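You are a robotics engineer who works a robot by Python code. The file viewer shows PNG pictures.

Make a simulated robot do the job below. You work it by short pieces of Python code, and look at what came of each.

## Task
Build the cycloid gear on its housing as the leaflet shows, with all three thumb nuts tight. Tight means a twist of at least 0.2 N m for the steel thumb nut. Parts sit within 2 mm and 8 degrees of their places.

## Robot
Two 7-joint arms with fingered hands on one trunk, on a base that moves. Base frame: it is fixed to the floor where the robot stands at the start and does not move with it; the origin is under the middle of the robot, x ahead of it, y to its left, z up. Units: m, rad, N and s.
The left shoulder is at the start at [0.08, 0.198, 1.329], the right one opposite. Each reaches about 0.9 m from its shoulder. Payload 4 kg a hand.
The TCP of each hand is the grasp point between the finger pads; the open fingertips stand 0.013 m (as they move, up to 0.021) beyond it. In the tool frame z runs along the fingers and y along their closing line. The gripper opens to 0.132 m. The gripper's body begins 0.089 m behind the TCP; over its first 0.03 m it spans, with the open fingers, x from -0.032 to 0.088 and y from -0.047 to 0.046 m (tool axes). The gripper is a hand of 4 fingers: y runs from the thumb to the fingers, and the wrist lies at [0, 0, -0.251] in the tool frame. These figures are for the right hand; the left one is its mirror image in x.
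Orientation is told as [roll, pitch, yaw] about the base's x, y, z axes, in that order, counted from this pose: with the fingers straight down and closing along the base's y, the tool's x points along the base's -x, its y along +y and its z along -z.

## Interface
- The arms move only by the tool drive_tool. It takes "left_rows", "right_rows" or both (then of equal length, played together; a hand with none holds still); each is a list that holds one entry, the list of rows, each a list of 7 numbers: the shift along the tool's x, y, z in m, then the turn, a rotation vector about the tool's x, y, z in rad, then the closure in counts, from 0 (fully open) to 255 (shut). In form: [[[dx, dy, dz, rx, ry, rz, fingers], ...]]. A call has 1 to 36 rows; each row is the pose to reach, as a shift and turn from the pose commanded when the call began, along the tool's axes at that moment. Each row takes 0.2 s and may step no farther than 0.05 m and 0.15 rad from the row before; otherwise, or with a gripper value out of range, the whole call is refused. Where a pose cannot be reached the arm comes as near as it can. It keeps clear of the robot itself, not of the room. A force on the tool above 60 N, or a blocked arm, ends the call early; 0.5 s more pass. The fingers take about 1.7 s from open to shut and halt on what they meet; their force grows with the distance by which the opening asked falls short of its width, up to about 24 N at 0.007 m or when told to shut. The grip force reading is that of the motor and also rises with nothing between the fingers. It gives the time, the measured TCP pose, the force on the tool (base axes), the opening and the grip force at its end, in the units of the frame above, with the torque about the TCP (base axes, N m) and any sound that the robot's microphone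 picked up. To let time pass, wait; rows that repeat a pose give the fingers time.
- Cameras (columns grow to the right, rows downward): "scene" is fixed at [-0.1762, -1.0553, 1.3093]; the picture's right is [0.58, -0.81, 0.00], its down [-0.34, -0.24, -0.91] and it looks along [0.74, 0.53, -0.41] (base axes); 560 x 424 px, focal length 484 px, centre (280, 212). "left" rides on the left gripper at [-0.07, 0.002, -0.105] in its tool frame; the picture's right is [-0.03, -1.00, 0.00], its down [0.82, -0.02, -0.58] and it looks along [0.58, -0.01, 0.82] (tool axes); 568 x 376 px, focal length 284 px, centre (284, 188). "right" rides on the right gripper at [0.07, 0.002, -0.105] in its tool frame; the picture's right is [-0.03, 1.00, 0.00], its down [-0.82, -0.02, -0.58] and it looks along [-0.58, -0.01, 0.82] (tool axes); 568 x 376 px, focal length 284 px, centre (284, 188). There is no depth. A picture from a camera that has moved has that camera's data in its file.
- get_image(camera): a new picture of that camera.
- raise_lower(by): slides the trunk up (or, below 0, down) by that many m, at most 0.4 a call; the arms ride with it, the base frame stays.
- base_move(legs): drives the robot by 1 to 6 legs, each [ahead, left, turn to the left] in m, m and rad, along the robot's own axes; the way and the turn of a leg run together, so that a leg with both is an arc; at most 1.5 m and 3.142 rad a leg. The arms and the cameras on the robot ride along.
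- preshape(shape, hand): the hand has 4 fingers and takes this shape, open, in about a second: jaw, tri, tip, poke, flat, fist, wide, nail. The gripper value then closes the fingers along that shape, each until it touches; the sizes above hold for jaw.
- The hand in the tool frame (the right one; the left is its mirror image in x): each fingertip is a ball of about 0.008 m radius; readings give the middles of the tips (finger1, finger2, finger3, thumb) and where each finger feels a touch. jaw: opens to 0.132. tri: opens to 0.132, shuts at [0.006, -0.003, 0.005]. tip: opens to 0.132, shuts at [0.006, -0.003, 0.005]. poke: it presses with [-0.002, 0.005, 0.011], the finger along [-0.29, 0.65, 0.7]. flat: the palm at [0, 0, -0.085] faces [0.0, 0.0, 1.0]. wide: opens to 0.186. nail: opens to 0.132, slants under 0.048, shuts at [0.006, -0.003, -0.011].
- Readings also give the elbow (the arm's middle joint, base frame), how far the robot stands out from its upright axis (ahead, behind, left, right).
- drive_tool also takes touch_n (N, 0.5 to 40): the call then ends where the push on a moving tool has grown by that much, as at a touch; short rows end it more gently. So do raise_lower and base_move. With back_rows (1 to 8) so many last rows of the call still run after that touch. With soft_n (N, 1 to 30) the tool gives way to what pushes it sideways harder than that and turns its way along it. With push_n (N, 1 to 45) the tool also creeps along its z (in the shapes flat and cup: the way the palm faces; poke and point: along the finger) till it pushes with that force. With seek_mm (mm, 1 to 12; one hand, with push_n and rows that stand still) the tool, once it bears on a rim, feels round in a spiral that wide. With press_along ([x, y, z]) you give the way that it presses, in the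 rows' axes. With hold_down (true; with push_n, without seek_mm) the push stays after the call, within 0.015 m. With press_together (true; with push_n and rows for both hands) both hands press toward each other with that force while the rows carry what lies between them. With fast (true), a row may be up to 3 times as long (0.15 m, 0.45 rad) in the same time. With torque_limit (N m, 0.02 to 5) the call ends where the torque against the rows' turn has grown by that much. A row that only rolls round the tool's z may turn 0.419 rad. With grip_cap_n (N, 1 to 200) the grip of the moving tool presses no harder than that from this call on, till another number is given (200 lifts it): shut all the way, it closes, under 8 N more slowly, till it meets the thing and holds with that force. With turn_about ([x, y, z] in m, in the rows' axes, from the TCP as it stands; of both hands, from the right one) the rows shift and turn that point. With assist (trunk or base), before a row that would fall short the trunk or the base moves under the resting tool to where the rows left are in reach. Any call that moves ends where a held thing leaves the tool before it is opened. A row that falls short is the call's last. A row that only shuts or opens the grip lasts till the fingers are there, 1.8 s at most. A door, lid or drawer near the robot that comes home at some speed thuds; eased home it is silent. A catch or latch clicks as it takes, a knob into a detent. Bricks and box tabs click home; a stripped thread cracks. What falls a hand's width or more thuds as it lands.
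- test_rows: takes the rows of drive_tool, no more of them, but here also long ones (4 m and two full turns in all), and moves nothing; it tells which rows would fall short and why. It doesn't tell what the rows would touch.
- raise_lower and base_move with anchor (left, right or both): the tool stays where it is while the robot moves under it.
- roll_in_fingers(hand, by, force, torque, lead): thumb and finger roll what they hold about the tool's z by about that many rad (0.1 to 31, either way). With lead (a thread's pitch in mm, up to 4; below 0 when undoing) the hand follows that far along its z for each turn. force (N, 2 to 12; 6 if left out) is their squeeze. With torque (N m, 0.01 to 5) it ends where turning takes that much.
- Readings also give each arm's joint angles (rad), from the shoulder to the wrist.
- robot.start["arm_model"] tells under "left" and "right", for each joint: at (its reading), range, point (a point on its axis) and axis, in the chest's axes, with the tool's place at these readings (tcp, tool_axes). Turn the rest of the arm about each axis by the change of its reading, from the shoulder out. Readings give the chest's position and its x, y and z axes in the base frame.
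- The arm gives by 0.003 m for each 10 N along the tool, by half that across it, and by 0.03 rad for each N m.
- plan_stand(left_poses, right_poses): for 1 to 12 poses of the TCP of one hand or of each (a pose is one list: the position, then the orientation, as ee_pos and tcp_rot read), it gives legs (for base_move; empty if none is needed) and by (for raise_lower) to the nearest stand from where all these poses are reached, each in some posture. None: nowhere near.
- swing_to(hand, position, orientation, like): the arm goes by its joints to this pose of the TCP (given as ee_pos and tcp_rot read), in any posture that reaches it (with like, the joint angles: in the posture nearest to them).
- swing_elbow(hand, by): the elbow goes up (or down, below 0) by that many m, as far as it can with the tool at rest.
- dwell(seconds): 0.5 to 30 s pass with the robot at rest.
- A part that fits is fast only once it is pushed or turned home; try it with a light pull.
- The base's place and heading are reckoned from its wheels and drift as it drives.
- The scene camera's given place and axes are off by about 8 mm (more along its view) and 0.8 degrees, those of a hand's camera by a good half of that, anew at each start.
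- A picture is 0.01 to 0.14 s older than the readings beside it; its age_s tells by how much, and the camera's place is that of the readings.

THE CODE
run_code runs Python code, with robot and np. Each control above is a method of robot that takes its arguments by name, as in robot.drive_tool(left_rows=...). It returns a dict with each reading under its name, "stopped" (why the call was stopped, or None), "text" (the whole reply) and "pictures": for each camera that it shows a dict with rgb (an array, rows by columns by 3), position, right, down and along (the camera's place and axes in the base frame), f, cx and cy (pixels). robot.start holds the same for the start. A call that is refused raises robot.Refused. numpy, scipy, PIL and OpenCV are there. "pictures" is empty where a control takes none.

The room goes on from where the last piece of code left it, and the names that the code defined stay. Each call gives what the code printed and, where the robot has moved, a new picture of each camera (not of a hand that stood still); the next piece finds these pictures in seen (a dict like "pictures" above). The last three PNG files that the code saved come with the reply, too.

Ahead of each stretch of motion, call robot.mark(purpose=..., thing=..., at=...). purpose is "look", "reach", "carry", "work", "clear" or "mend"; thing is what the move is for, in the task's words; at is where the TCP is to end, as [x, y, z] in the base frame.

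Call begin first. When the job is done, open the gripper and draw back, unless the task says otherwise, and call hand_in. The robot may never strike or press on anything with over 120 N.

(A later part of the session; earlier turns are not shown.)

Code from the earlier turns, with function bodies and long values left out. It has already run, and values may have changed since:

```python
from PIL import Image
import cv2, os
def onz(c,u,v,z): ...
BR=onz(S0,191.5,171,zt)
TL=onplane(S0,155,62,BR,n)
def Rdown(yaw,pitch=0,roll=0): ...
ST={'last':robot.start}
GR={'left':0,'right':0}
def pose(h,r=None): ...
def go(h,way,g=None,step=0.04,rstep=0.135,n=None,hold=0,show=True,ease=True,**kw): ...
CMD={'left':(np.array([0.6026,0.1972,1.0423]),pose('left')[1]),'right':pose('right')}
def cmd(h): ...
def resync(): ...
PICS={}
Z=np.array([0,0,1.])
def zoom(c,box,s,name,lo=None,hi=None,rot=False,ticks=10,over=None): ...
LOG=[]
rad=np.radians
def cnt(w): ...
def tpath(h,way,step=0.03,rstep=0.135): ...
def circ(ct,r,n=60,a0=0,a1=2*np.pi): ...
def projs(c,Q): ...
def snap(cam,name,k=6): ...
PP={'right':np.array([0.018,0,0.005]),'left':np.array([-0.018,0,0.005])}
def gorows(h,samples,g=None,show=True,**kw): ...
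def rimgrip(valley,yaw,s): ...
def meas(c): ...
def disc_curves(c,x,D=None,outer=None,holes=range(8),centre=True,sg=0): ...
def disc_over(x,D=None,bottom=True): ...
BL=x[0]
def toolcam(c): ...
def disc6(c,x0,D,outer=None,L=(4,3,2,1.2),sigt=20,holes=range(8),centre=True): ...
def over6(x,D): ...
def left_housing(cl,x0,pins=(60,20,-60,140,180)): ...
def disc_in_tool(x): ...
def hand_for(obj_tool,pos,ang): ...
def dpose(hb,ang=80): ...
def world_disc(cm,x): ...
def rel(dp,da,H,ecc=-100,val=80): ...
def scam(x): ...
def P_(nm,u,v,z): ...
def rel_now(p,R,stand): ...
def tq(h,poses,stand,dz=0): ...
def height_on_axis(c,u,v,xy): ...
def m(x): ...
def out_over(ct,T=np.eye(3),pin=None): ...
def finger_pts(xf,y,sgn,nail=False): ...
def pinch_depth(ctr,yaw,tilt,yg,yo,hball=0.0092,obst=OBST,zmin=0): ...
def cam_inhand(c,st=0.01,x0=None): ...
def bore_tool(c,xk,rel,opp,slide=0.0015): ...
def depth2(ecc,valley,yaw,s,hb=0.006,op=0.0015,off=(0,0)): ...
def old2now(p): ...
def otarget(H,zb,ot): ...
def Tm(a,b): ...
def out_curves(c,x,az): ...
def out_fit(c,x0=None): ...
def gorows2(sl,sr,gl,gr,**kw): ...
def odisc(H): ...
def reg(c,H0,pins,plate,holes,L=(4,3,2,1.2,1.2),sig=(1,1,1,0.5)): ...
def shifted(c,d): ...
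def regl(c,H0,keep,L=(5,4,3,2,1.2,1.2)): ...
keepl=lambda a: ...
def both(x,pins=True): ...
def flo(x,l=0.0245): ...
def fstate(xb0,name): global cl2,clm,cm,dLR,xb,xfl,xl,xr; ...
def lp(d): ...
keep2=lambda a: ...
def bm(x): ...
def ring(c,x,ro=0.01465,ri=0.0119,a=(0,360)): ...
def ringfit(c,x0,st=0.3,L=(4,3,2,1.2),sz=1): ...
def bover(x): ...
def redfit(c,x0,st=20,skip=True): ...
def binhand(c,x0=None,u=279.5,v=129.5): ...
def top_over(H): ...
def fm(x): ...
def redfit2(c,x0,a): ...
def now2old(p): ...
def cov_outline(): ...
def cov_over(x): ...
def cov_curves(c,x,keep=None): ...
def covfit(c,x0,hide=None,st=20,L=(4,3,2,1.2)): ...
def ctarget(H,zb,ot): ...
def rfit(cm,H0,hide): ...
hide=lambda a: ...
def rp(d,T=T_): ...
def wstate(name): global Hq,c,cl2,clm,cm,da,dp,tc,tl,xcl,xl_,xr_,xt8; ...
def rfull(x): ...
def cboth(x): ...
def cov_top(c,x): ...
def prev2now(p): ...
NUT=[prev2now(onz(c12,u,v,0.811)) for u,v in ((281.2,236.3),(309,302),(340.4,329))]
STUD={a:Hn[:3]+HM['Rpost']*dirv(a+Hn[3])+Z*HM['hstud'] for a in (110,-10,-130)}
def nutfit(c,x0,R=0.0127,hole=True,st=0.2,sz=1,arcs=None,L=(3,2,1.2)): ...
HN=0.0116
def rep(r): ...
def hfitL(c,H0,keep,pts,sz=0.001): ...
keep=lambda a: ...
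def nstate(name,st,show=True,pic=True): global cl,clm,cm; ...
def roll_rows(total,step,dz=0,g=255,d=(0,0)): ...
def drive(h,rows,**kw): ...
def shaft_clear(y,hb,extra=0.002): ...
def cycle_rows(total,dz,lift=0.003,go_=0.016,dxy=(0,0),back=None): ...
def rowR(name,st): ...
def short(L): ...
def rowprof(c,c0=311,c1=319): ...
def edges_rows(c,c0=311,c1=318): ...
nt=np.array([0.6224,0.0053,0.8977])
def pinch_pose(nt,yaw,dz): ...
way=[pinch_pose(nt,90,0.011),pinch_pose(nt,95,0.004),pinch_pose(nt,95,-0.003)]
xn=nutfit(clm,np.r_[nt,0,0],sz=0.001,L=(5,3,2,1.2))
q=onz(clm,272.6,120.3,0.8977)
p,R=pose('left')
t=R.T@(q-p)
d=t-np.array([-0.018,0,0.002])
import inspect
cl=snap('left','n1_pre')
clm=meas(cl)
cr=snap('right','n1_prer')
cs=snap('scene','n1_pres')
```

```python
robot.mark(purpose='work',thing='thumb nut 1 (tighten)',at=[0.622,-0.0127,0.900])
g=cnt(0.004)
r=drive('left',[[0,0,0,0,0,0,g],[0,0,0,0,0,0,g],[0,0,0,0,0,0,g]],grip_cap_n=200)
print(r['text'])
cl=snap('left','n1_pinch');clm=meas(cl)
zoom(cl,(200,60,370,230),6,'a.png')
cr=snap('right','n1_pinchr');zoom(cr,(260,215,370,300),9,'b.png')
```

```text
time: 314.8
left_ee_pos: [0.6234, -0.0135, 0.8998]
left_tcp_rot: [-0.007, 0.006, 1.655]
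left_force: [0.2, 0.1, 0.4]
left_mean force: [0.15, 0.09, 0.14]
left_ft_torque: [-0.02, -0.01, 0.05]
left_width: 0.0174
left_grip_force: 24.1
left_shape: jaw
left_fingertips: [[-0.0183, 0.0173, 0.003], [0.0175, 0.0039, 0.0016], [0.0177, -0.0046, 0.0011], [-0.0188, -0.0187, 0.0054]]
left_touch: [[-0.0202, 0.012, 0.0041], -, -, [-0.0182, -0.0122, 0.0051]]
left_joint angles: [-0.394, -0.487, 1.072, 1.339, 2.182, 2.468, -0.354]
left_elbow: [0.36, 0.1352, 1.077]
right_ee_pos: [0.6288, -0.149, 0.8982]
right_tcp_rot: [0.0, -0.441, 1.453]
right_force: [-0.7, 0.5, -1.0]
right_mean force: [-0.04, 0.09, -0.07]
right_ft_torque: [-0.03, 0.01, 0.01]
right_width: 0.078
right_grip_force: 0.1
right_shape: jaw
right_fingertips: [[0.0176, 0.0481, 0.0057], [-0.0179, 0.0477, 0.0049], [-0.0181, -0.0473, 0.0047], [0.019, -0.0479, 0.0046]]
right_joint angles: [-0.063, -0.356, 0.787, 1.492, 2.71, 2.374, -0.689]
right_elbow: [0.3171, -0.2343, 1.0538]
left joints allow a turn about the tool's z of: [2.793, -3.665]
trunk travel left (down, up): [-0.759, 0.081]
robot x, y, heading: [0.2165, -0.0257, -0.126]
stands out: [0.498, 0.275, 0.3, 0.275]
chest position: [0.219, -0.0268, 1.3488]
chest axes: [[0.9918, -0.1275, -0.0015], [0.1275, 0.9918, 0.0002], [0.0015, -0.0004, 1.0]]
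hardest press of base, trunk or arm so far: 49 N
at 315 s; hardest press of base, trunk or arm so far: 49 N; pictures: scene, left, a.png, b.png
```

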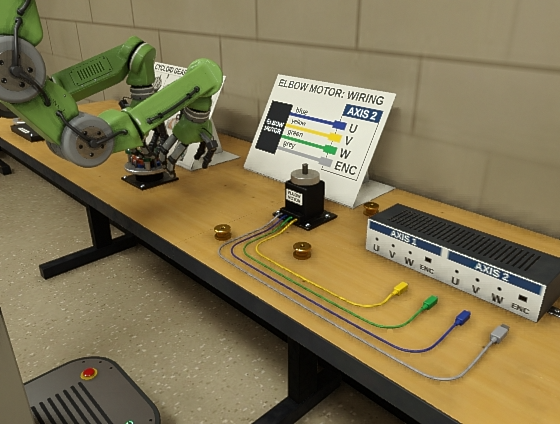

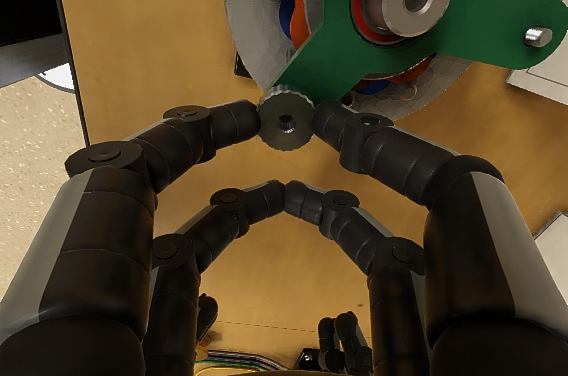

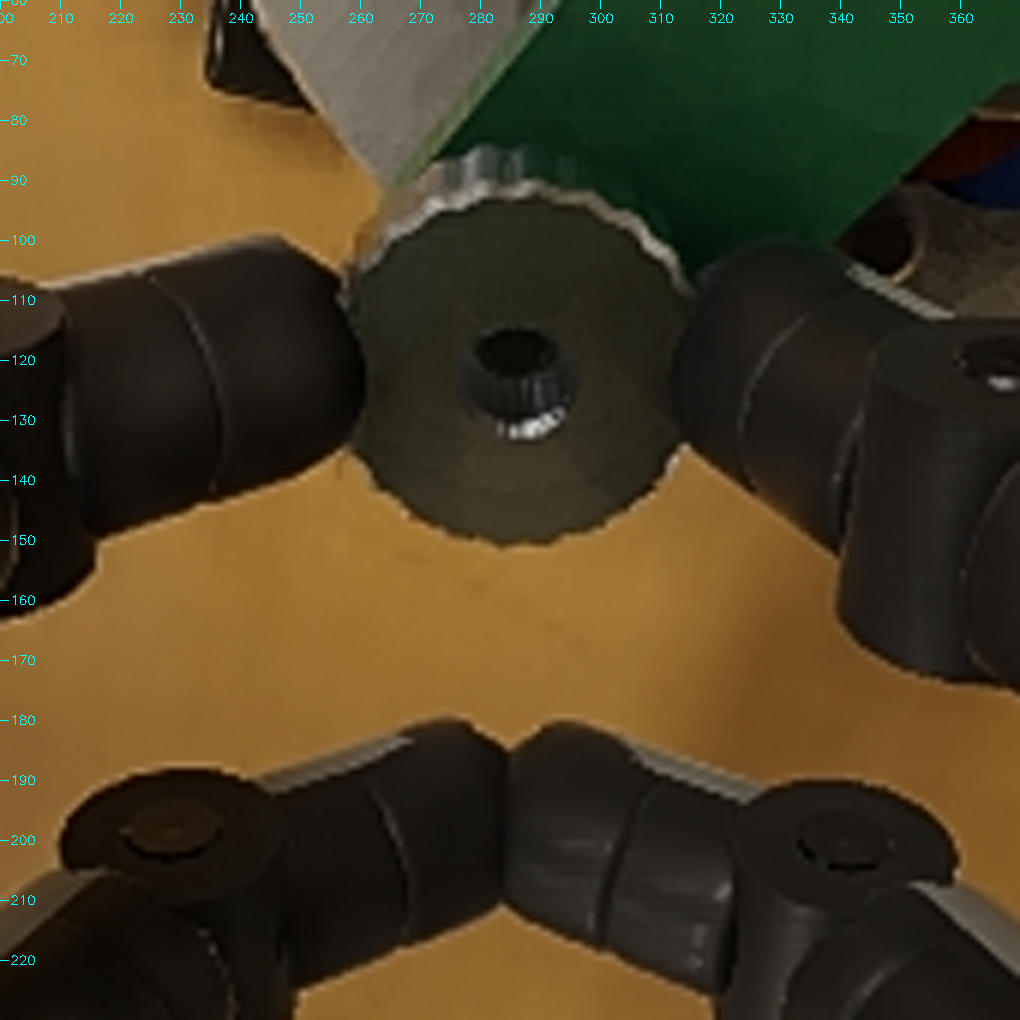

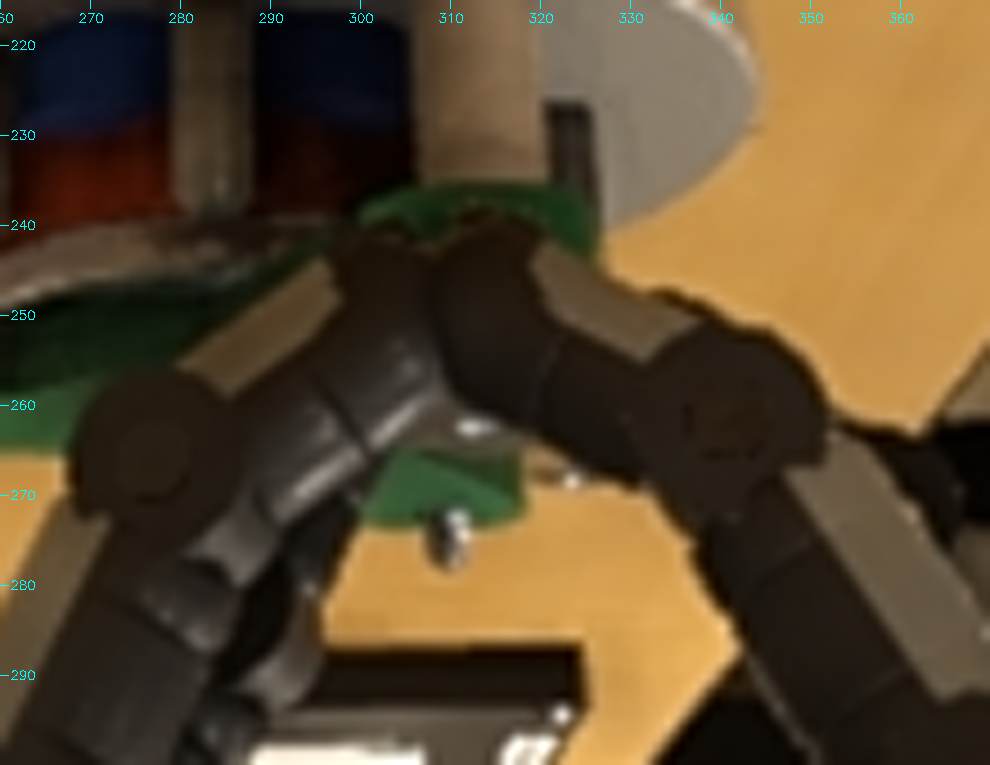

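```python
def axis_torque(L,off=np.array([-0.018,0,0]),mean=True):
    p,R=pose('left');F=np.array(L.get('left_mean force') if mean and L.get('left_mean force') is not None else L['left_force']);T=np.array(L['left_ft_torque'])
    return float((T+np.cross(-(R@off),F))[2])
rows=[[0,0,0,0,0,0.04+0.08*k,GR['left']] for k in range(16)]
r=drive('left',rows,turn_about=[-0.0185,0,0],torque_limit=0.35)
print(r['text'][:900]);resync()
print('axis torque',axis_torque(ST['last']))
cl=snap('left','n1_t1');clm=meas(cl)
zoom(cl,(200,60,370,230),6,'a.png')
```

```text
time: 318.9
left_ee_pos: [0.6043, -0.001, 0.9009]
left_tcp_rot: [-0.01, -0.002, 0.419]
left_force: [1.9, -1.8, 0.7]
left_ft_torque: [0.01, -0.03, 0.24]
left_width: 0.0168
left_grip_force: 23.8
left_shape: jaw
left_fingertips: [[-0.0183, 0.0173, 0.003], [0.019, 0.0059, 0.0021], [0.0181, -0.005, 0.0017], [-0.0188, -0.0187, 0.0054]]
left_touch: [[-0.019, 0.0113, 0.0041], -, -, [-0.0181, -0.0125, 0.0048]]
left_joint angles: [-0.389, -0.684, 1.285, 1.255, 2.278, 2.339, -1.503]
left_elbow: [0.3354, 0.1473, 1.1026]
right_ee_pos: [0.6289, -0.1489, 0.8982]
right_tcp_rot: [0.0, -0.441, 1.453]
right_force: [0.1, 0.4, 0.0]
right_ft_torque: [0.01, 0.03, 0.01]
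right_width: 0.078
right_grip_force: 0.1
right_shape: jaw
right_fingertips: [[0.0176, 0.0481, 0.0057], [-0.0179, 0.0477, 0.0049], [-0.0181, -0.0473, 0.0047], [0.019, -0.0479, 0.0046]]
right_joint angles: [-0.063, -0.356, 0.787, 1.492, 2.712, 2.3
axis torque 0.2835113641730631
at 319 s; hardest press of base, trunk or arm so far: 49 N; pictures: scene, left, a.png
```

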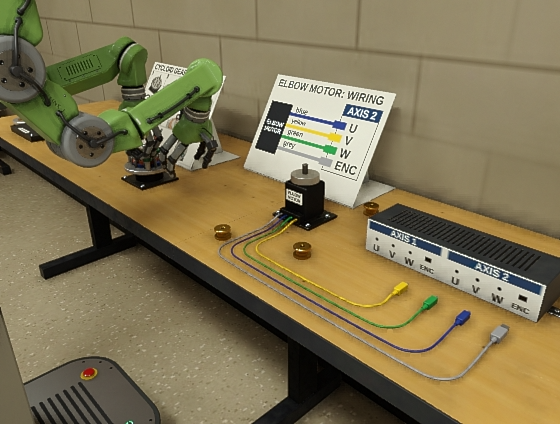

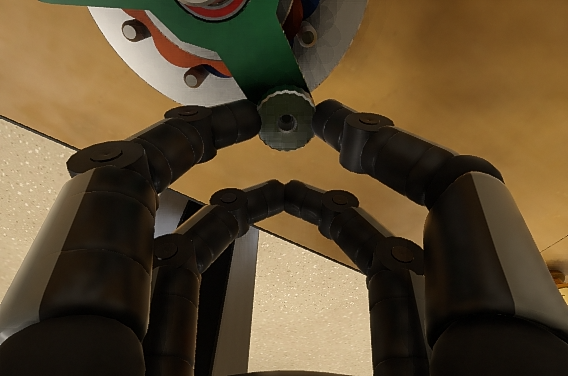

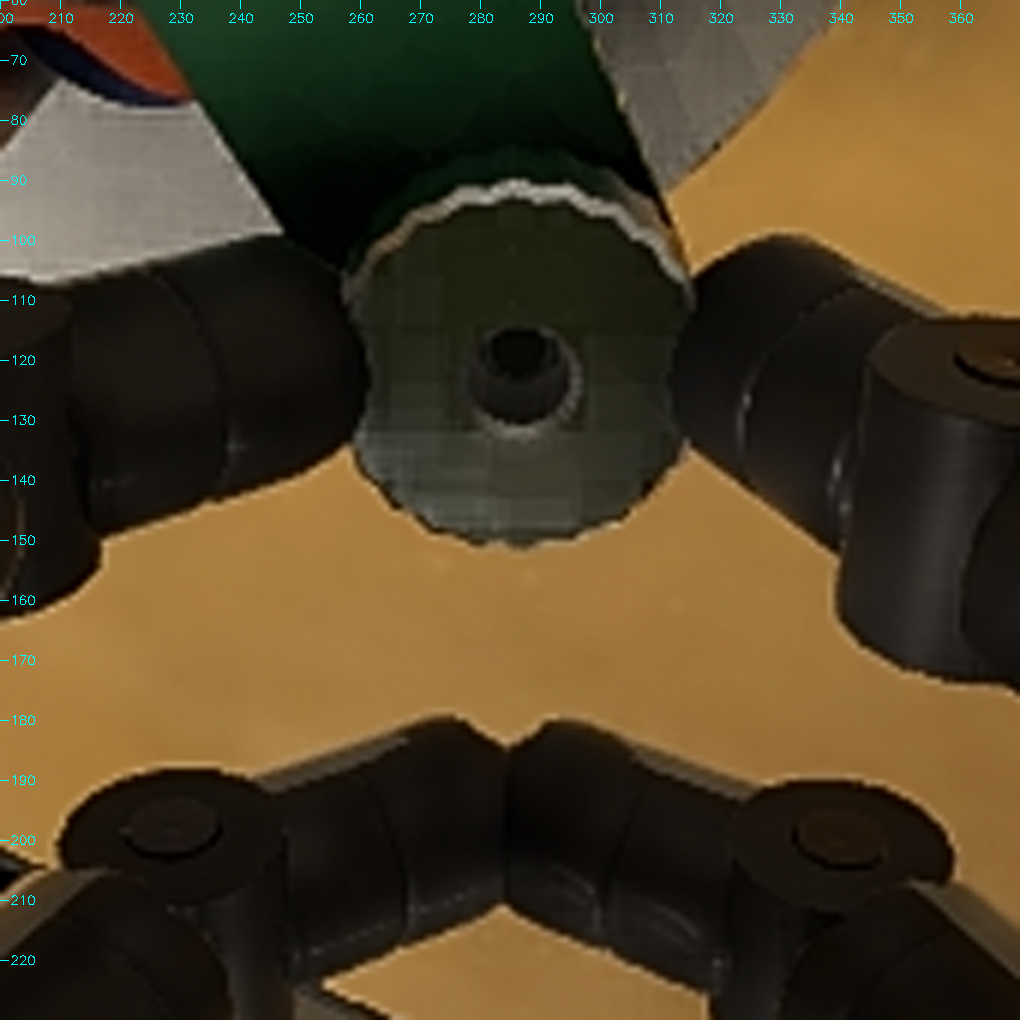

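```python
r=robot.get_image(camera='left');print(r.keys());print(r['text'][:600])
from scipy.ndimage import map_coordinates
def knurl(c,cx=286.3,cy=122.3,a=30.3,b=28.6):
    th=np.radians(np.arange(20,160,0.5));rr=np.linspace(0.85,1.15,61)
    X=cx+a*np.cos(th)[None]*rr[:,None];Y=cy+b*np.sin(th)[None]*rr[:,None]
    im=c['rgb'].astype(float)[...,0]
    return map_coordinates(im,[Y-0.5,X-0.5],order=3)
A=np.vstack([knurl(PICS[k]) for k in ('n1_pre','n1_pinch','n1_t1')])
Image.fromarray(np.clip(A*1.3,0,255).astype(np.uint8)).resize((1120,732),Image.BICUBIC).save('a.png')
```

```text
dict_keys(['stopped', 'text', 'taken', 'pictures'])
taken
at 319 s; hardest press of base, trunk or arm so far: 49 N; pictures: a.png
```

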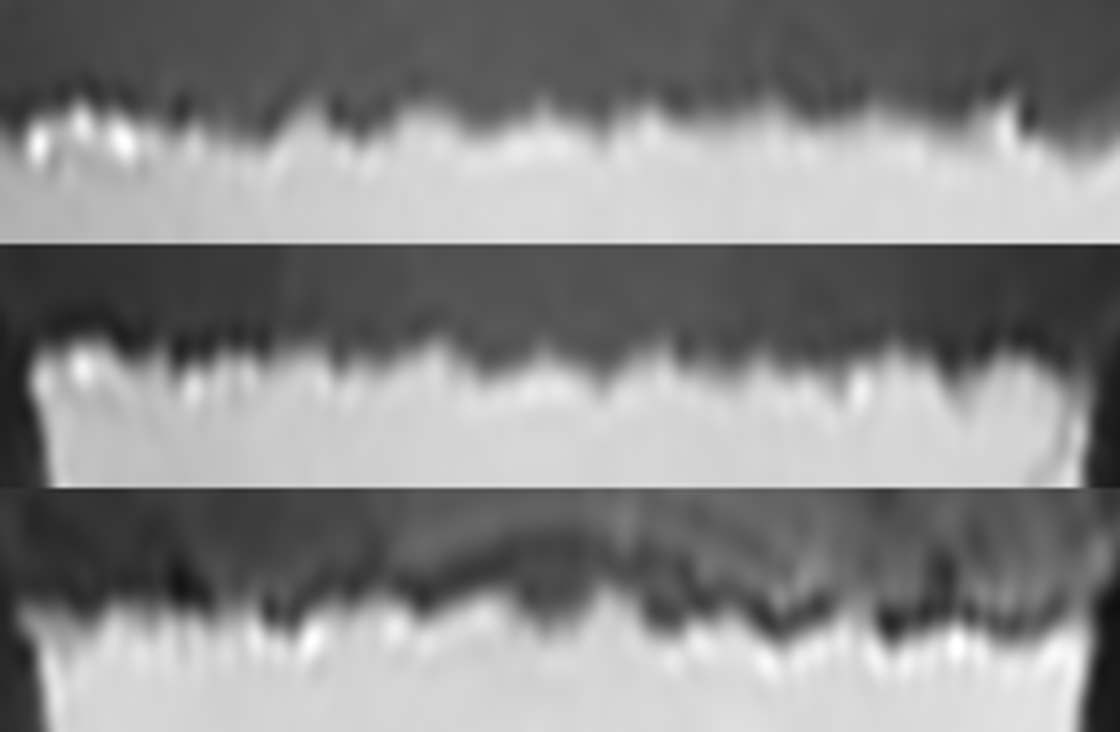

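```python
rows=[[0,0,0,0,0,a,GR['left']] for a in (0.05,0.11,0.17,0.23,0.27,0.27,0.27)]
r=drive('left',rows,turn_about=[-0.0185,0,0],torque_limit=0.15)
print(r['text'][:560]);resync()
print('axis torque',axis_torque(ST['last']))
cl=snap('left','n1_t2');clm=meas(cl)
A=np.vstack([knurl(PICS[k]) for k in ('n1_pinch','n1_t1','n1_t2')])
Image.fromarray(np.clip(A*1.3,0,255).astype(np.uint8)).resize((1120,732),Image.BICUBIC).save('a.png')
```

```text
time: 320.8
left_ee_pos: [0.6053, 0.0047, 0.899]
left_tcp_rot: [-0.006, -0.01, 0.147]
left_force: [8.2, -0.2, -0.4]
left_mean force: [7.53, -0.57, -0.09]
left_ft_torque: [-0.01, -0.04, 0.18]
left_width: 0.0167
left_grip_force: 24.2
left_shape: jaw
left_fingertips: [[-0.0178, 0.0163, 0.0042], [0.019, 0.0059, 0.0021], [0.0181, -0.005, 0.0017], [-0.0188, -0.0187, 0.0054]]
left_touch: [[-0.0171, 0.0124, 0.0032], -, -, [-0.0182, -0.0128, 0.0048]]
left_joint angles: [-0.379, -0.723, 1.33, 1.234, 2.293, 2.306, -1.763]
left_elbow: [0.335, 0.152, 1.1046]
right_ee
axis torque 0.21000054505326937
at 321 s; hardest press of base, trunk or arm so far: 49 N; pictures: scene, left, a.png
```

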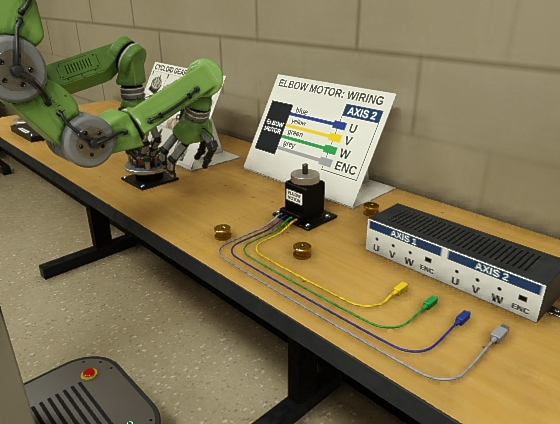

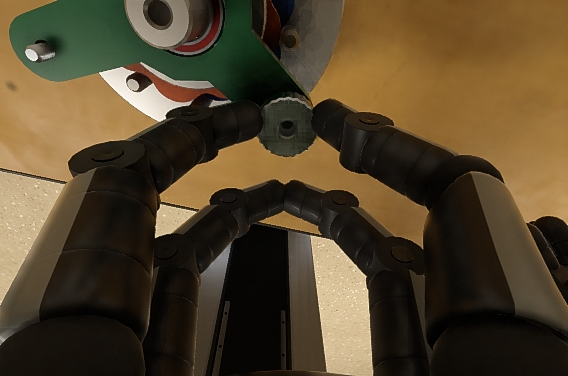

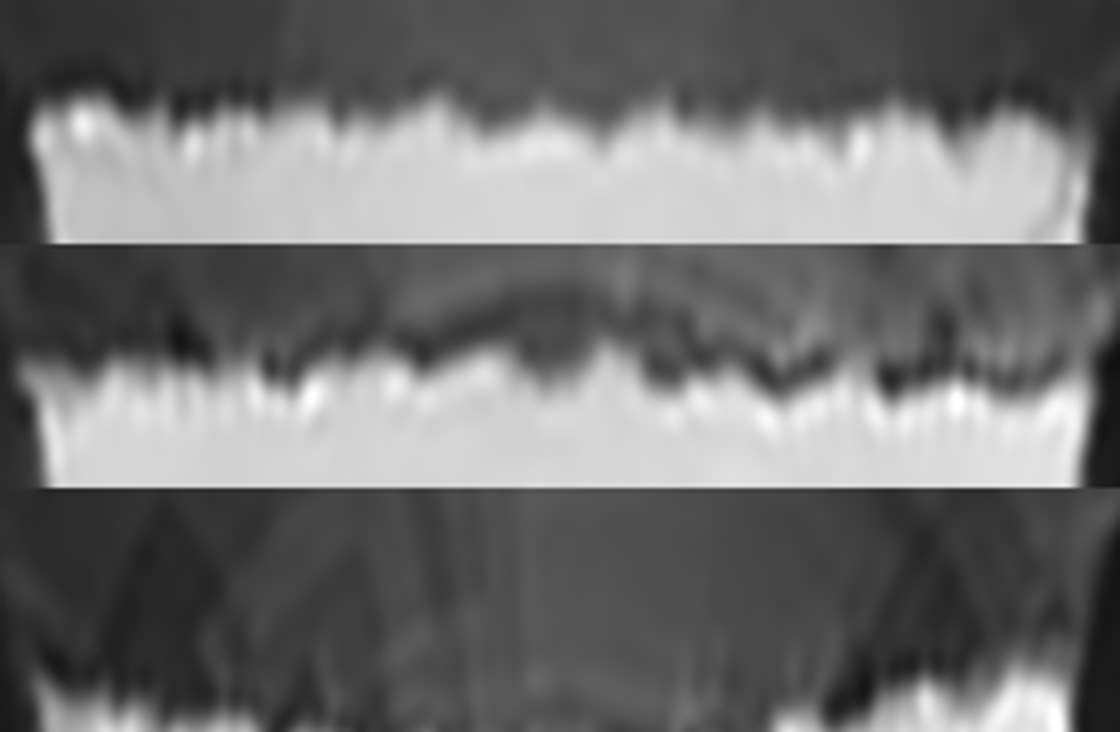

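```python
T=np.array([L['left_ft_torque'] for L in LOG if 'left_ft_torque' in L]);tt=np.array([L['time'] for L in LOG if 'left_ft_torque' in L])
F=np.array([L['left_force'] for L in LOG if 'left_ft_torque' in L])
TR=np.array([L['right_ft_torque'] for L in LOG if 'left_ft_torque' in L])
m=np.linalg.norm(F,axis=1)<2
print(len(T),m.sum(),T[m].mean(0),T[m].std(0),np.median(T[m],0))
print(TR[-40:].mean(0),TR[-40:].std(0))
for L in LOG[-32:]:
    print(L['time'],L['left_ee_pos'],round(np.degrees(L['left_tcp_rot'][2])),L['left_force'],L['left_ft_torque'],L['left_width'],L['left_grip_force'],(L['stopped'] or '')[:50])
print()
for L in LOG:
    for h in ('left','right'):
        if L.get(h+'_shape') not in ('jaw',None) and L[h+'_grip_force']>3: print(L['time'],h,L[h+'_shape'],L[h+'_width'],L[h+'_grip_force'],L[h+'_fingertips'],L.get(h+'_touch'))
```

```text
107 99 [-0.0007 -0.0032  0.004 ] [0.0189 0.0202 0.0243] [0. 0. 0.]
[-0.0002  0.006   0.0045] [0.0206 0.0234 0.0194]
207.7 [0.7668, -0.4263, 0.9912] 113 [0.9, -0.1, -0.5] [0.0, 0.02, 0.01] 0.0389 0.1 
208.6 [0.7674, -0.4264, 0.9911] 113 [-0.9, -1.2, -0.9] [0.05, 0.0, -0.03] 0.0389 0.1 stopped in row 2 (right hand): the force on the to
210.7 [0.7673, -0.4267, 0.9926] 113 [0.4, -0.2, 0.9] [-0.01, -0.02, 0.01] 0.0389 0.0 
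211.7 [0.7677, -0.4267, 0.9924] 113 [-0.1, -0.7, -0.6] [0.0, 0.03, 0.05] 0.0389 0.0 
212.9 [0.7677, -0.4267, 0.9924] 113 [0.7, -0.1, 0.3] [0.0, 0.0, -0.01] 0.0389 0.1 
214.0 [0.7677, -0.4267, 0.9925] 113 [0.3, 0.3, -0.4] [0.01, 0.02, -0.02] 0.0389 0.1 
216.7 [0.7678, -0.4265, 0.9924] 113 [0.2, 0.2, 0.5] [0.0, 0.01, 0.03] 0.0389 0.0 
221.6 [0.6565, 0.1764, 0.9936] 112 [0.9, -1.3, 0.0] [0.0, 0.03, 0.01] 0.0389 0.1 
224.8 [0.6556, 0.1781, 0.9919] 112 [0.1, -0.4, -0.1] [0.02, 0.01, -0.02] 0.0389 0.0 
226.2 [0.6556, 0.1781, 0.9919] 112 [-0.4, -0.5, 0.7] [0.0, 0.03, 0.01] 0.0389 0.1 
229.3 [0.6556, 0.1781, 0.9919] 112 [-1.0, -0.2, 0.5] [0.0, 0.03, -0.01] 0.0389 0.1 stopped in row 12 (right hand): the force on the t
231.9 [0.6555, 0.1779, 0.992] 112 [-0.2, 0.4, -0.1] [0.0, -0.03, 0.0] 0.0389 0.0 
235.1 [0.6743, 0.2007, 0.8393] -175 [0.6, -0.7, -0.5] [0.02, 0.0, 0.0] 0.0276 0.1 
237.8 [0.6738, 0.1984, 0.8142] -175 [-0.1, -0.1, 1.3] [-0.01, 0.02, 0.01] 0.0275 0.2 stopped in row 10 (left hand): the force on the to
239.6 [0.6732, 0.1981, 0.8152] -175 [0.6, 0.4, -0.5] [-0.04, 0.03, 0.02] 0.0002 12.6 
240.6 [0.6747, 0.1986, 0.8261] -175 [-0.2, -0.2, -1.1] [0.04, -0.03, -0.03] 0.0002 12.5 
243.8 [0.6214, 0.0039, 0.9108] -80 [0.7, 0.6, -0.8] [0.03, -0.03, 0.0] 0.0002 12.0 
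245.6 [0.6213, 0.0058, 0.906] -80 [0.2, -0.7, -1.0] [-0.01, -0.02, 0.0] 0.0002 8.5 stopped in row 6 (left hand): the force on the too
249.7 [0.6228, 0.0042, 0.9046] -25 [1.9, 0.4, -1.9] [-0.03, -0.03, 0.01] 0.0002 10.2 
251.0 [0.6209, 0.0047, 0.9057] -25 [1.4, -0.4, -4.5] [-0.01, 0.0, 0.02] 0.0002 12.5 
259.6 [0.6222, 0.0057, 0.9029] -25 [0.2, 1.6, 1.1] [-0.01, -0.01, 0.04] 0.0002 9.3 
267.9 [0.6224, 0.0056, 0.902] -25 [1.7, -0.7, -0.8] [0.01, -0.01, 0.02] 0.0002 8.4 
276.3 [0.622, 0.0061, 0.9018] -25 [1.7, -0.5, 0.1] [-0.01, 0.01, 0.05] 0.0002 8.6 
284.6 [0.623, 0.0056, 0.9001] -25 [0.7, -1.7, 0.8] [-0.03, 0.03, 0.0] 0.0002 8.3 
292.9 [0.623, 0.006, 0.8998] -25 [0.5, 0.9, 1.5] [-0.02, 0.01, 0.05] 0.0002 11.6 
301.2 [0.614, 0.0086, 0.9] 38 [-11.7, 6.8, 8.5] [0.23, 0.1, 0.34] 0.0002 12.5 stopped in row 31 (left hand): the torque grew by 
310.2 [0.6188, 0.0072, 0.9138] 41 [-0.5, 0.3, 0.1] [-0.02, -0.01, -0.01] 0.0311 0.0 
312.5 [0.6285, -0.0157, 0.8984] 95 [0.0, 0.1, -0.7] [0.04, -0.01, -0.04] 0.0354 0.0 
313.2 [0.622, -0.0127, 0.9] 95 [-0.3, 0.9, 0.6] [-0.02, 0.03, 0.03] 0.0354 0.0 
314.8 [0.6234, -0.0135, 0.8998] 95 [0.2, 0.1, 0.4] [-0.02, -0.01, 0.05] 0.0174 24.1 
318.9 [0.6043, -0.001, 0.9009] 24 [1.9, -1.8, 0.7] [0.01, -0.03, 0.24] 0.0168 23.8 
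320.8 [0.6053, 0.0047, 0.899] 8 [8.2, -0.2, -0.4] [-0.01, -0.04, 0.18] 0.0167 24.2 

36.7 right nail 0.0124 5.0 [[0.0182, 0.0186, -0.0111], [-0.0183, 0.0064, -0.0097], [-0.0177, -0.0067, -0.0093], [0.0175, -0.0199, -0.0113]] [[0.018, 0.0109, -0.0112], None, None, [0.0224, -0.0151, -0.0052]]
44.2 right nail 0.01 3.6 [[0.0181, 0.019, -0.01], [-0.0179, 0.0063, -0.0117], [-0.0177, -0.0055, -0.0111], [0.0177, -0.0183, -0.0108]] [[0.0189, 0.0135, -0.0099], None, None, [0.0186, -0.0113, -0.011]]
66.1 right nail 0.0693 5.7 [[0.0184, 0.0403, 0.0011], [-0.0182, 0.0415, 0.001], [-0.0183, -0.0441, 0.0029], [0.0183, -0.0431, 0.0052]] [[0.0151, 0.0344, 0.0005], [-0.0163, 0.0356, 0.0009], [-0.0164, -0.039, 0.0019], [0.015, -0.0404, 0.0061]]
67.7 right nail 0.0692 6.3 [[0.0184, 0.0403, 0.0011], [-0.0183, 0.0413, -0.0001], [-0.0183, -0.0441, 0.0029], [0.0186, -0.0432, 0.0045]] [[0.0148, 0.0343, 0.0013], [-0.016, 0.0369, 0.0012], [-0.0159, -0.04, 0.0018], [0.0154, -0.0374, 0.0052]]
73.2 right nail 0.0692 6.0 [[0.0184, 0.0403, 0.0011], [-0.0177, 0.0414, 0.0], [-0.0183, -0.0441, 0.0029], [0.0186, -0.0432, 0.0045]] [[0.0149, 0.0357, 0.001], [-0.0156, 0.0355, 0.0002], [-0.0153, -0.039, 0.0021], [0.0151, -0.0386, 0.0049]]
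78.2 right nail 0.0693 6.5 [[0.0184, 0.0403, 0.0011], [-0.0177, 0.0414, 0.0], [-0.0183, -0.0441, 0.0029], [0.0186, -0.0432, 0.0045]] [[0.0142, 0.0342, 0.0007], [-0.0163, 0.0363, 0.0005], [-0.0162, -0.0384, 0.002], [0.0161, -0.0384, 0.0048]]
80.9 right nail 0.0694 5.3 [[0.0184, 0.0403, 0.0011], [-0.0177, 0.0414, 0.0], [-0.0183, -0.0441, 0.0029], [0.0186, -0.0432, 0.0045]] [[0.0157, 0.0348, 0.0003], [-0.0164, 0.036, 0.0008], [-0.0158, -0.0385, 0.0022], [0.0158, -0.0378, 0.0046]]
105.9 right nail 0.0126 5.4 [[0.0171, 0.0198, -0.0115], [-0.0185, 0.0069, -0.0108], [-0.018, -0.0073, -0.0106], [0.0187, -0.0198, -0.0107]] [[0.021, 0.0127, -0.0073], None, None, [0.0207, -0.0151, -0.0075]]
110.3 right nail 0.0097 3.7 [[0.0178, 0.0191, -0.0096], [-0.0183, 0.0057, -0.0113], [-0.0176, -0.0059, -0.0105], [0.0176, -0.0186, -0.0101]] [[0.0182, 0.0126, -0.0097], None, None, [0.0175, -0.0118, -0.0101]]
114.9 right nail 0.0098 3.1 [[0.0179, 0.0186, -0.0111], [-0.0178, 0.0073, -0.0107], [-0.0176, -0.0059, -0.0105], [0.0196, -0.0178, -0.011]] [[0.0184, 0.0135, -0.0105], None, None, [0.0174, -0.0122, -0.0114]]
119.2 right nail 0.0098 3.6 [[0.0177, 0.0185, -0.01], [-0.0179, 0.006, -0.0112], [-0.0176, -0.0059, -0.0105], [0.0195, -0.0184, -0.0096]] [[0.0177, 0.0132, -0.0105], None, None, [0.019, -0.0129, -0.0101]]
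121.1 right nail 0.0098 3.1 [[0.0177, 0.0185, -0.01], [-0.0179, 0.006, -0.0112], [-0.0176, -0.0059, -0.0105], [0.0195, -0.0184, -0.0096]] [[0.0177, 0.0124, -0.0098], None, None, [0.0185, -0.0118, -0.0101]]
136.4 right nail 0.0 6.1 [[0.0176, 0.005, -0.0114], [-0.0182, 0.0061, -0.0095], [-0.0181, -0.0056, -0.0103], [0.0182, -0.0074, -0.0115]] None
137.8 right nail 0.0 6.2 [[0.0182, 0.0043, -0.011], [-0.0182, 0.0061, -0.0095], [-0.0181, -0.0056, -0.0103], [0.0182, -0.0074, -0.0115]] None
175.9 right nail 0.0152 4.9 [[0.0176, 0.0216, -0.0114], [-0.0179, 0.0063, -0.0097], [-0.0181, -0.0072, -0.0097], [0.0179, -0.0253, -0.0113]] [[0.0218, 0.0162, -0.0066], None, None, [0.0221, -0.0179, -0.0048]]
at 321 s; hardest press of base, trunk or arm so far: 49 N; pictures: none, as the robot has not moved
```

```python
robot.mark(purpose='work',thing='thumb nut 1 (tighten)',at=[0.606,-0.003,0.900])
N1=np.array([0.6214,0.0057,0.900])
def pp2(n,yaw,e=0.0185):
    R=Rdown(rad(yaw));return np.array(n)-R@np.array([-e,0,0]),R
p0,R0=cmd('left')
sm=[(p0,R0)]+[pp2(N1,y) for y in (14,22,30,38,46,53,58,58)]
go_=cnt(0.034);gc=cnt(0.004)
r=gorows('left',sm,[go_]*8+[gc],show=False);short(ST['last']);print(ST['last']['left_touch'],ST['last']['left_fingertips'])
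cl=snap('left','n1_p2');zoom(cl,(200,60,370,230),6,'a.png')
```

```text
326.1 None [0.609, -0.011, 0.9001] [ 0.2  0.3 57.7] [-1.6, -0.6, -0.2] [-0.01, -0.02, 0.05] 18.0 ['left_touch: [[-0.0199, 0.0099, 0.0058], -, -, [-0.0182, -0.015, 0.0049]]']
[[-0.0199, 0.0099, 0.0058], None, None, [-0.0182, -0.015, 0.0049]] [[-0.0173, 0.0153, 0.0057], [0.0181, 0.0072, 0.0033], [0.0188, -0.008, 0.0032], [-0.0182, -0.0216, 0.0054]]
at 326 s; hardest press of base, trunk or arm so far: 49 N; pictures: scene, left, a.png
```

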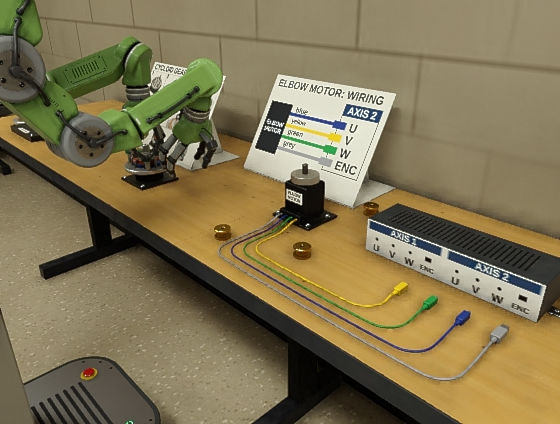

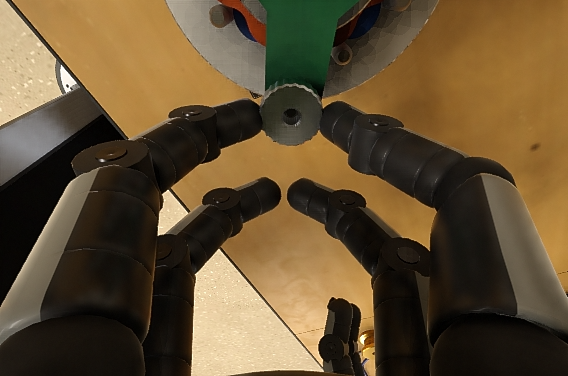

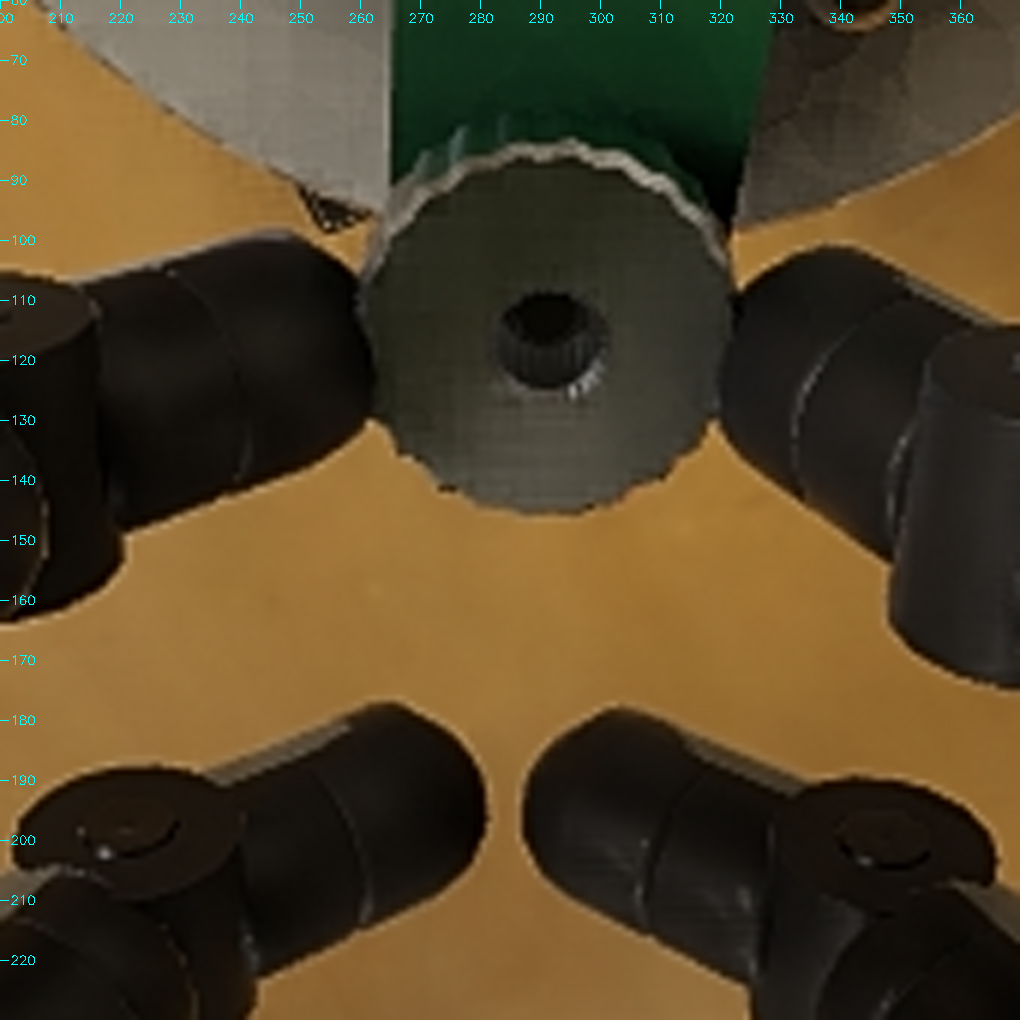

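```python
def nut_tool(c,px,z=0.0022):
    # nut centre in the left tool frame from its pixel, on the plane tool z = z
    cp=np.array([-0.07,0.002,-0.105]);rt=np.array([-0.03,-1,0]);dw=np.array([0.82,-0.02,-0.58]);al=np.array([0.58,-0.01,0.82])
    def f(px):
        d=al+rt*(px[0]-284)/284+dw*(px[1]-188)/284;return cp+d*(z-cp[2])/d[2]
    return f(px)-f((286.3,122.3))+np.array([-0.0185,0,0])
nt=nut_tool(cl,(291.5,116.7));print(nt)
rows=[[0,0,0,0,0,a,GR['left']] for a in [0.0,0.03]+[0.03+0.07*k for k in range(1,12)]]
r=drive('left',rows,turn_about=[float(nt[0]),float(nt[1]),0],torque_limit=0.26)
print(r['stopped']);print(r['text'][:760]);resync()
print('axis torque',axis_torque(ST['last'],off=nt*[1,1,0]))
cl=snap('left','n1_t3');zoom(cl,(200,60,370,230),6,'a.png')
```

```text
[-0.0209 -0.002   0.    ]
None
time: 330.1
left_ee_pos: [0.5921, 0.0011, 0.8995]
left_tcp_rot: [0.001, 0.016, 0.207]
left_force: [-17.1, -2.6, -0.8]
left_ft_torque: [0.03, 0.11, 0.01]
left_width: 0.0162
left_grip_force: 23.8
left_shape: jaw
left_fingertips: [[-0.0181, 0.0117, 0.0039], [0.0178, 0.0037, 0.0019], [0.0181, -0.0049, 0.0015], [-0.0178, -0.0153, 0.0025]]
left_touch: [[-0.0207, 0.0084, 0.0032], -, -, [-0.0203, -0.0099, 0.0038]]
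left_joint angles: [-0.389, -0.719, 1.318, 1.241, 2.278, 2.353, -1.719]
left_elbow: [0.3368, 0.1562, 1.1061]
right_ee_pos: [0.6272, -0.1486, 0.8973]
right_tcp_rot: [-0.004, -0.441, 1.451]
right_force: [0.1, 1.2, 1.1]
right_ft_torque: [0.02, -0.03, -0.02]
right_width: 0.078
right_grip_force: 0.0
right_shape: jaw
right_fingertips: [[0.0176, 0.0481, 0
axis torque 0.02379217584049377
at 330 s; hardest press of base, trunk or arm so far: 49 N; pictures: scene, left, a.png
```

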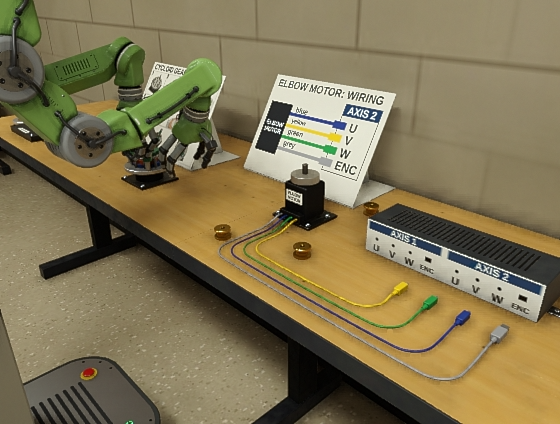

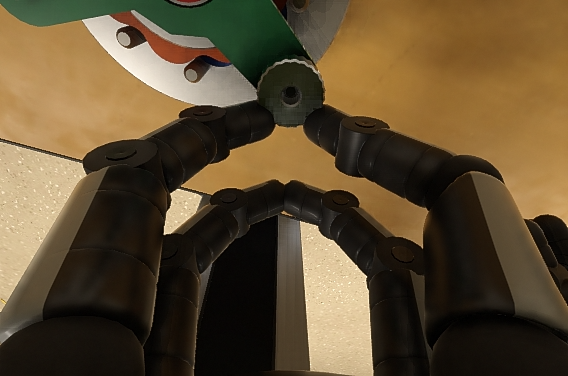

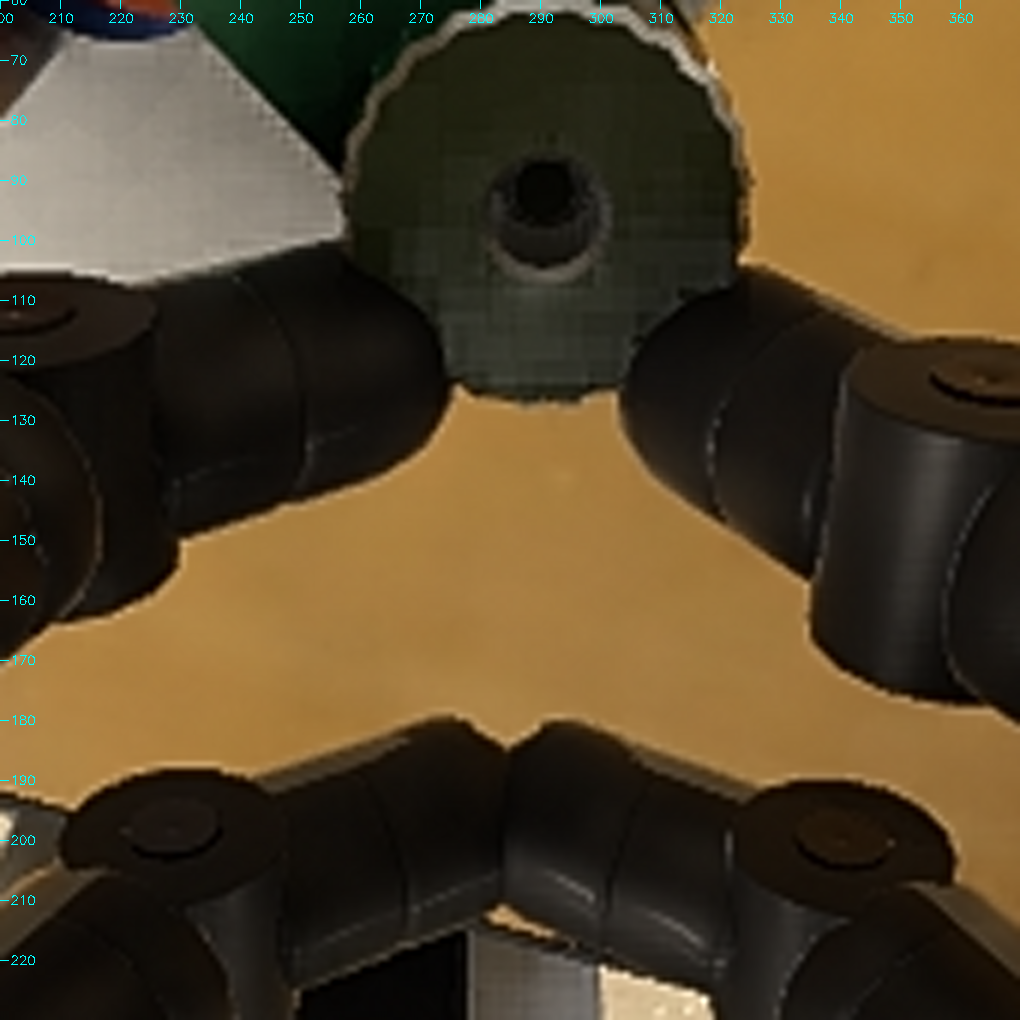

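```python
CMD['left']=(np.array([0.6010,0.0033,0.9001]),Rdown(rad(11.9)))
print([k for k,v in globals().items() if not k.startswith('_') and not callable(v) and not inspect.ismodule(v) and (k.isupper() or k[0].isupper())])
print(NUT,STUD,HN)
print(list(PICS.keys()))
```

```text
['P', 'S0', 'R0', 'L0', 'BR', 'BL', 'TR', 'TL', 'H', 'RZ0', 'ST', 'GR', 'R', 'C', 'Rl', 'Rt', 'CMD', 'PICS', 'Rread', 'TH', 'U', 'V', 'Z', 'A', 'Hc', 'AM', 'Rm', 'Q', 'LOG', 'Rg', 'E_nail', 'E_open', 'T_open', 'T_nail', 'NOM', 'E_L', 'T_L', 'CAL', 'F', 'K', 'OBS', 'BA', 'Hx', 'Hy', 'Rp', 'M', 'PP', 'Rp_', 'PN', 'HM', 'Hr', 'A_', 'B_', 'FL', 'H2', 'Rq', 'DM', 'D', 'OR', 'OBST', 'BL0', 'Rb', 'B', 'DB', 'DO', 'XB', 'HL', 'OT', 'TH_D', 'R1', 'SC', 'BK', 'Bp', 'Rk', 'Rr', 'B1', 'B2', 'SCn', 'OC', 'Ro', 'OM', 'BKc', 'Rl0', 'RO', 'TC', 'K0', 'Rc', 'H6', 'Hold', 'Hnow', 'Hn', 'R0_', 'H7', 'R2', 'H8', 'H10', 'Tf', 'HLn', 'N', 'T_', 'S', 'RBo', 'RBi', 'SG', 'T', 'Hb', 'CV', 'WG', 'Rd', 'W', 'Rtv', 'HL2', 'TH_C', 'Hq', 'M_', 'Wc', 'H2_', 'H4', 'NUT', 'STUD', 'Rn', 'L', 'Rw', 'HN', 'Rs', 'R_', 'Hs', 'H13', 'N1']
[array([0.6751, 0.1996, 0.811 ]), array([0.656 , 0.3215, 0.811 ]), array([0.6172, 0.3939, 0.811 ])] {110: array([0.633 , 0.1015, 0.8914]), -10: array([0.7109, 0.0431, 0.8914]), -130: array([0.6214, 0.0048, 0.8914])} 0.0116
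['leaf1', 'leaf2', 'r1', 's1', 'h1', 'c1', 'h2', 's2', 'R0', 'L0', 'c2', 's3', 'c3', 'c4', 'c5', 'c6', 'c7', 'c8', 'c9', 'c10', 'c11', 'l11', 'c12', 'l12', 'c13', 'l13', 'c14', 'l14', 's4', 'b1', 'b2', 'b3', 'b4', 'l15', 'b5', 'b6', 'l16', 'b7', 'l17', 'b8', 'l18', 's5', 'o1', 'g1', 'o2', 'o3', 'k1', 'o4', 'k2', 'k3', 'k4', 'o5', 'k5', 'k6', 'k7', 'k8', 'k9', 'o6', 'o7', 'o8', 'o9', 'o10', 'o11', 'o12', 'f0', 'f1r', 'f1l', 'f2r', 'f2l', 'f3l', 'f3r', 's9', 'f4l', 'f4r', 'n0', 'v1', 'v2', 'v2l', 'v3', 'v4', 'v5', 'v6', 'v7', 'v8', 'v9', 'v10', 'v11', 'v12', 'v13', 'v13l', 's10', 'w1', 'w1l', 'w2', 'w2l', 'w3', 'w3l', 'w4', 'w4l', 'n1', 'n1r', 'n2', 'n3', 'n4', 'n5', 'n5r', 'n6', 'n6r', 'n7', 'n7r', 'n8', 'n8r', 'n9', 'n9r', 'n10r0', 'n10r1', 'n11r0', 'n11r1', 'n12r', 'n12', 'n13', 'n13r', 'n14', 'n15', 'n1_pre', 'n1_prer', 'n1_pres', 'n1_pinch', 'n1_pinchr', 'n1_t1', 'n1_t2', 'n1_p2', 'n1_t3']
at 330 s; hardest press of base, trunk or arm so far: 49 N; pictures: none, as the robot has not moved
```

```python
print(BR,BL,TR,TL)
for k,n in (('w1l','a.png'),('n1','b.png')):
    c=PICS[k];print(k,c['position'],c['along'])
    im=np.ascontiguousarray(c['rgb'].copy())
    for q in projs(c,np.array(NUT)): cv2.circle(im,(int(q[0]),int(q[1])),3,(255,0,255),1)
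    Image.fromarray(im).resize((1136,752),Image.BICUBIC).save(n)
```

```text
[ 0.8107 -0.0141  0.81  ] [ 0.4534 -0.9057  0.809   9.5819] [[ 0.   -0.01  0.05]
 [ 0.02 -0.02 -0.04]
 [ 0.04  0.    0.04]
 [ 0.   -0.01  0.01]
 [-0.01  0.    0.02]
 [ 0.    0.03  0.02]
 [-0.01 -0.01 -0.02]
 [-0.03  0.01 -0.02]
 [ 0.    0.01 -0.01]
 [-0.02  0.   -0.01]
 [ 0.08 -0.01  0.02]
 [-0.01  0.01 -0.01]
 [-0.02 -0.01 -0.02]
 [ 0.01 -0.01 -0.02]
 [ 0.01  0.02 -0.02]
 [ 0.01  0.02 -0.04]
 [-0.01  0.    0.  ]
 [ 0.03 -0.01  0.02]
 [ 0.02 -0.01  0.  ]
 [ 0.01 -0.03 -0.03]
 [-0.06  0.02  0.  ]
 [ 0.    0.   -0.01]
 [ 0.02  0.01  0.01]
 [ 0.04 -0.02  0.01]
 [ 0.01  0.04 -0.02]
 [-0.02 -0.05  0.04]
 [ 0.01 -0.01 -0.01]
 [ 0.03  0.01  0.  ]
 [ 0.    0.02 -0.01]
 [ 0.02  0.    0.  ]
 [ 0.    0.03  0.  ]
 [ 0.05 -0.02 -0.02]
 [ 0.06  0.03  0.  ]
 [-0.07  0.02  0.01]
 [-0.01 -0.01  0.  ]
 [-0.03 -0.02 -0.01]
 [-0.02 -0.02 -0.02]
 [ 0.03 -0.03  0.02]
 [-0.01 -0.01 -0.01]
 [ 0.   -0.01  0.02]
 [ 0.02 -0.01 -0.03]
 [ 0.04 -0.02  0.  ]
 [-0.01 -0.01 -0.04]
 [-0.04 -0.02 -0.03]
 [ 0.01 -0.04  0.  ]
 [-0.04  0.02  0.01]
 [-0.01  0.06 -0.02]
 [-0.01 -0.02  0.01]
 [ 0.01  0.    0.01]
 [-0.03  0.01  0.01]
 [ 0.01  0.03 -0.04]
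 [ 0.02  0.    0.01]
 [ 0.03  0.03  0.  ]
 [ 0.05  0.06  0.01]
 [ 0.03  0.    0.04]
 [ 0.02  0.    0.03]
 [ 0.02 -0.02  0.02]
 [-0.01  0.02 -0.05]
 [ 0.01 -0.02 -0.01]
 [ 0.01  0.   -0.01]
 [-0.01  0.    0.02]
 [-0.02  0.03 -0.02]
 [-0.08  0.04  0.  ]
 [ 0.02 -0.01  0.02]
 [-0.02 -0.04 -0.02]
 [ 0.02  0.02  0.01]
 [-0.01  0.02  0.02]
 [-0.02  0.01 -0.01]
 [ 0.    0.01 -0.01]
 [ 0.04 -0.01  0.02]
 [ 0.01  0.01  0.06]
 [ 0.02 -0.02  0.01]
 [ 0.01 -0.02  0.02]
 [-0.02  0.01  0.05]
 [ 0.    0.04  0.  ]
 [-0.01 -0.01  0.  ]
 [ 0.01  0.02 -0.03]
 [-0.03  0.02  0.01]
 [ 0.01  0.    0.03]
 [-0.01  0.01 -0.02]
 [ 0.    0.02  0.  ]
 [-0.03  0.01  0.  ]
 [-0.02  0.02  0.01]
 [-0.04  0.03  0.01]
 [-0.05  0.04  0.03]
 [ 0.   -0.06 -0.02]
 [-0.02  0.   -0.02]
 [ 0.01  0.03  0.03]
 [ 0.03  0.03 -0.01]
 [ 0.    0.05 -0.02]
 [ 0.01  0.01 -0.03]
 [ 0.   -0.02  0.01]
 [ 0.05 -0.04  0.02]
 [-0.01 -0.01  0.  ]
 [ 0.   -0.02 -0.01]
 [-0.02 -0.02  0.  ]
 [ 0.02 -0.02  0.  ]
 [ 0.    0.01  0.03]
 [ 0.01  0.03  0.  ]
 [ 0.01  0.02 -0.01]
 [ 0.02  0.03  0.  ]
 [ 0.01 -0.01  0.01]
 [ 0.01 -0.01  0.01]
 [-0.01  0.03 -0.01]
 [-0.03  0.01  0.01]
 [ 0.01  0.03  0.01]
 [ 0.02 -0.02  0.  ]] [1.0338 0.3642 1.0826]
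w1l [0.6246 0.2484 1.0915] [ 0.2513 -0.5776 -0.7767]
n1 [0.6057 0.1938 0.9428] [ 0.5737  0.0595 -0.8169]
at 330 s; hardest press of base, trunk or arm so far: 49 N; pictures: a.png, b.png
```

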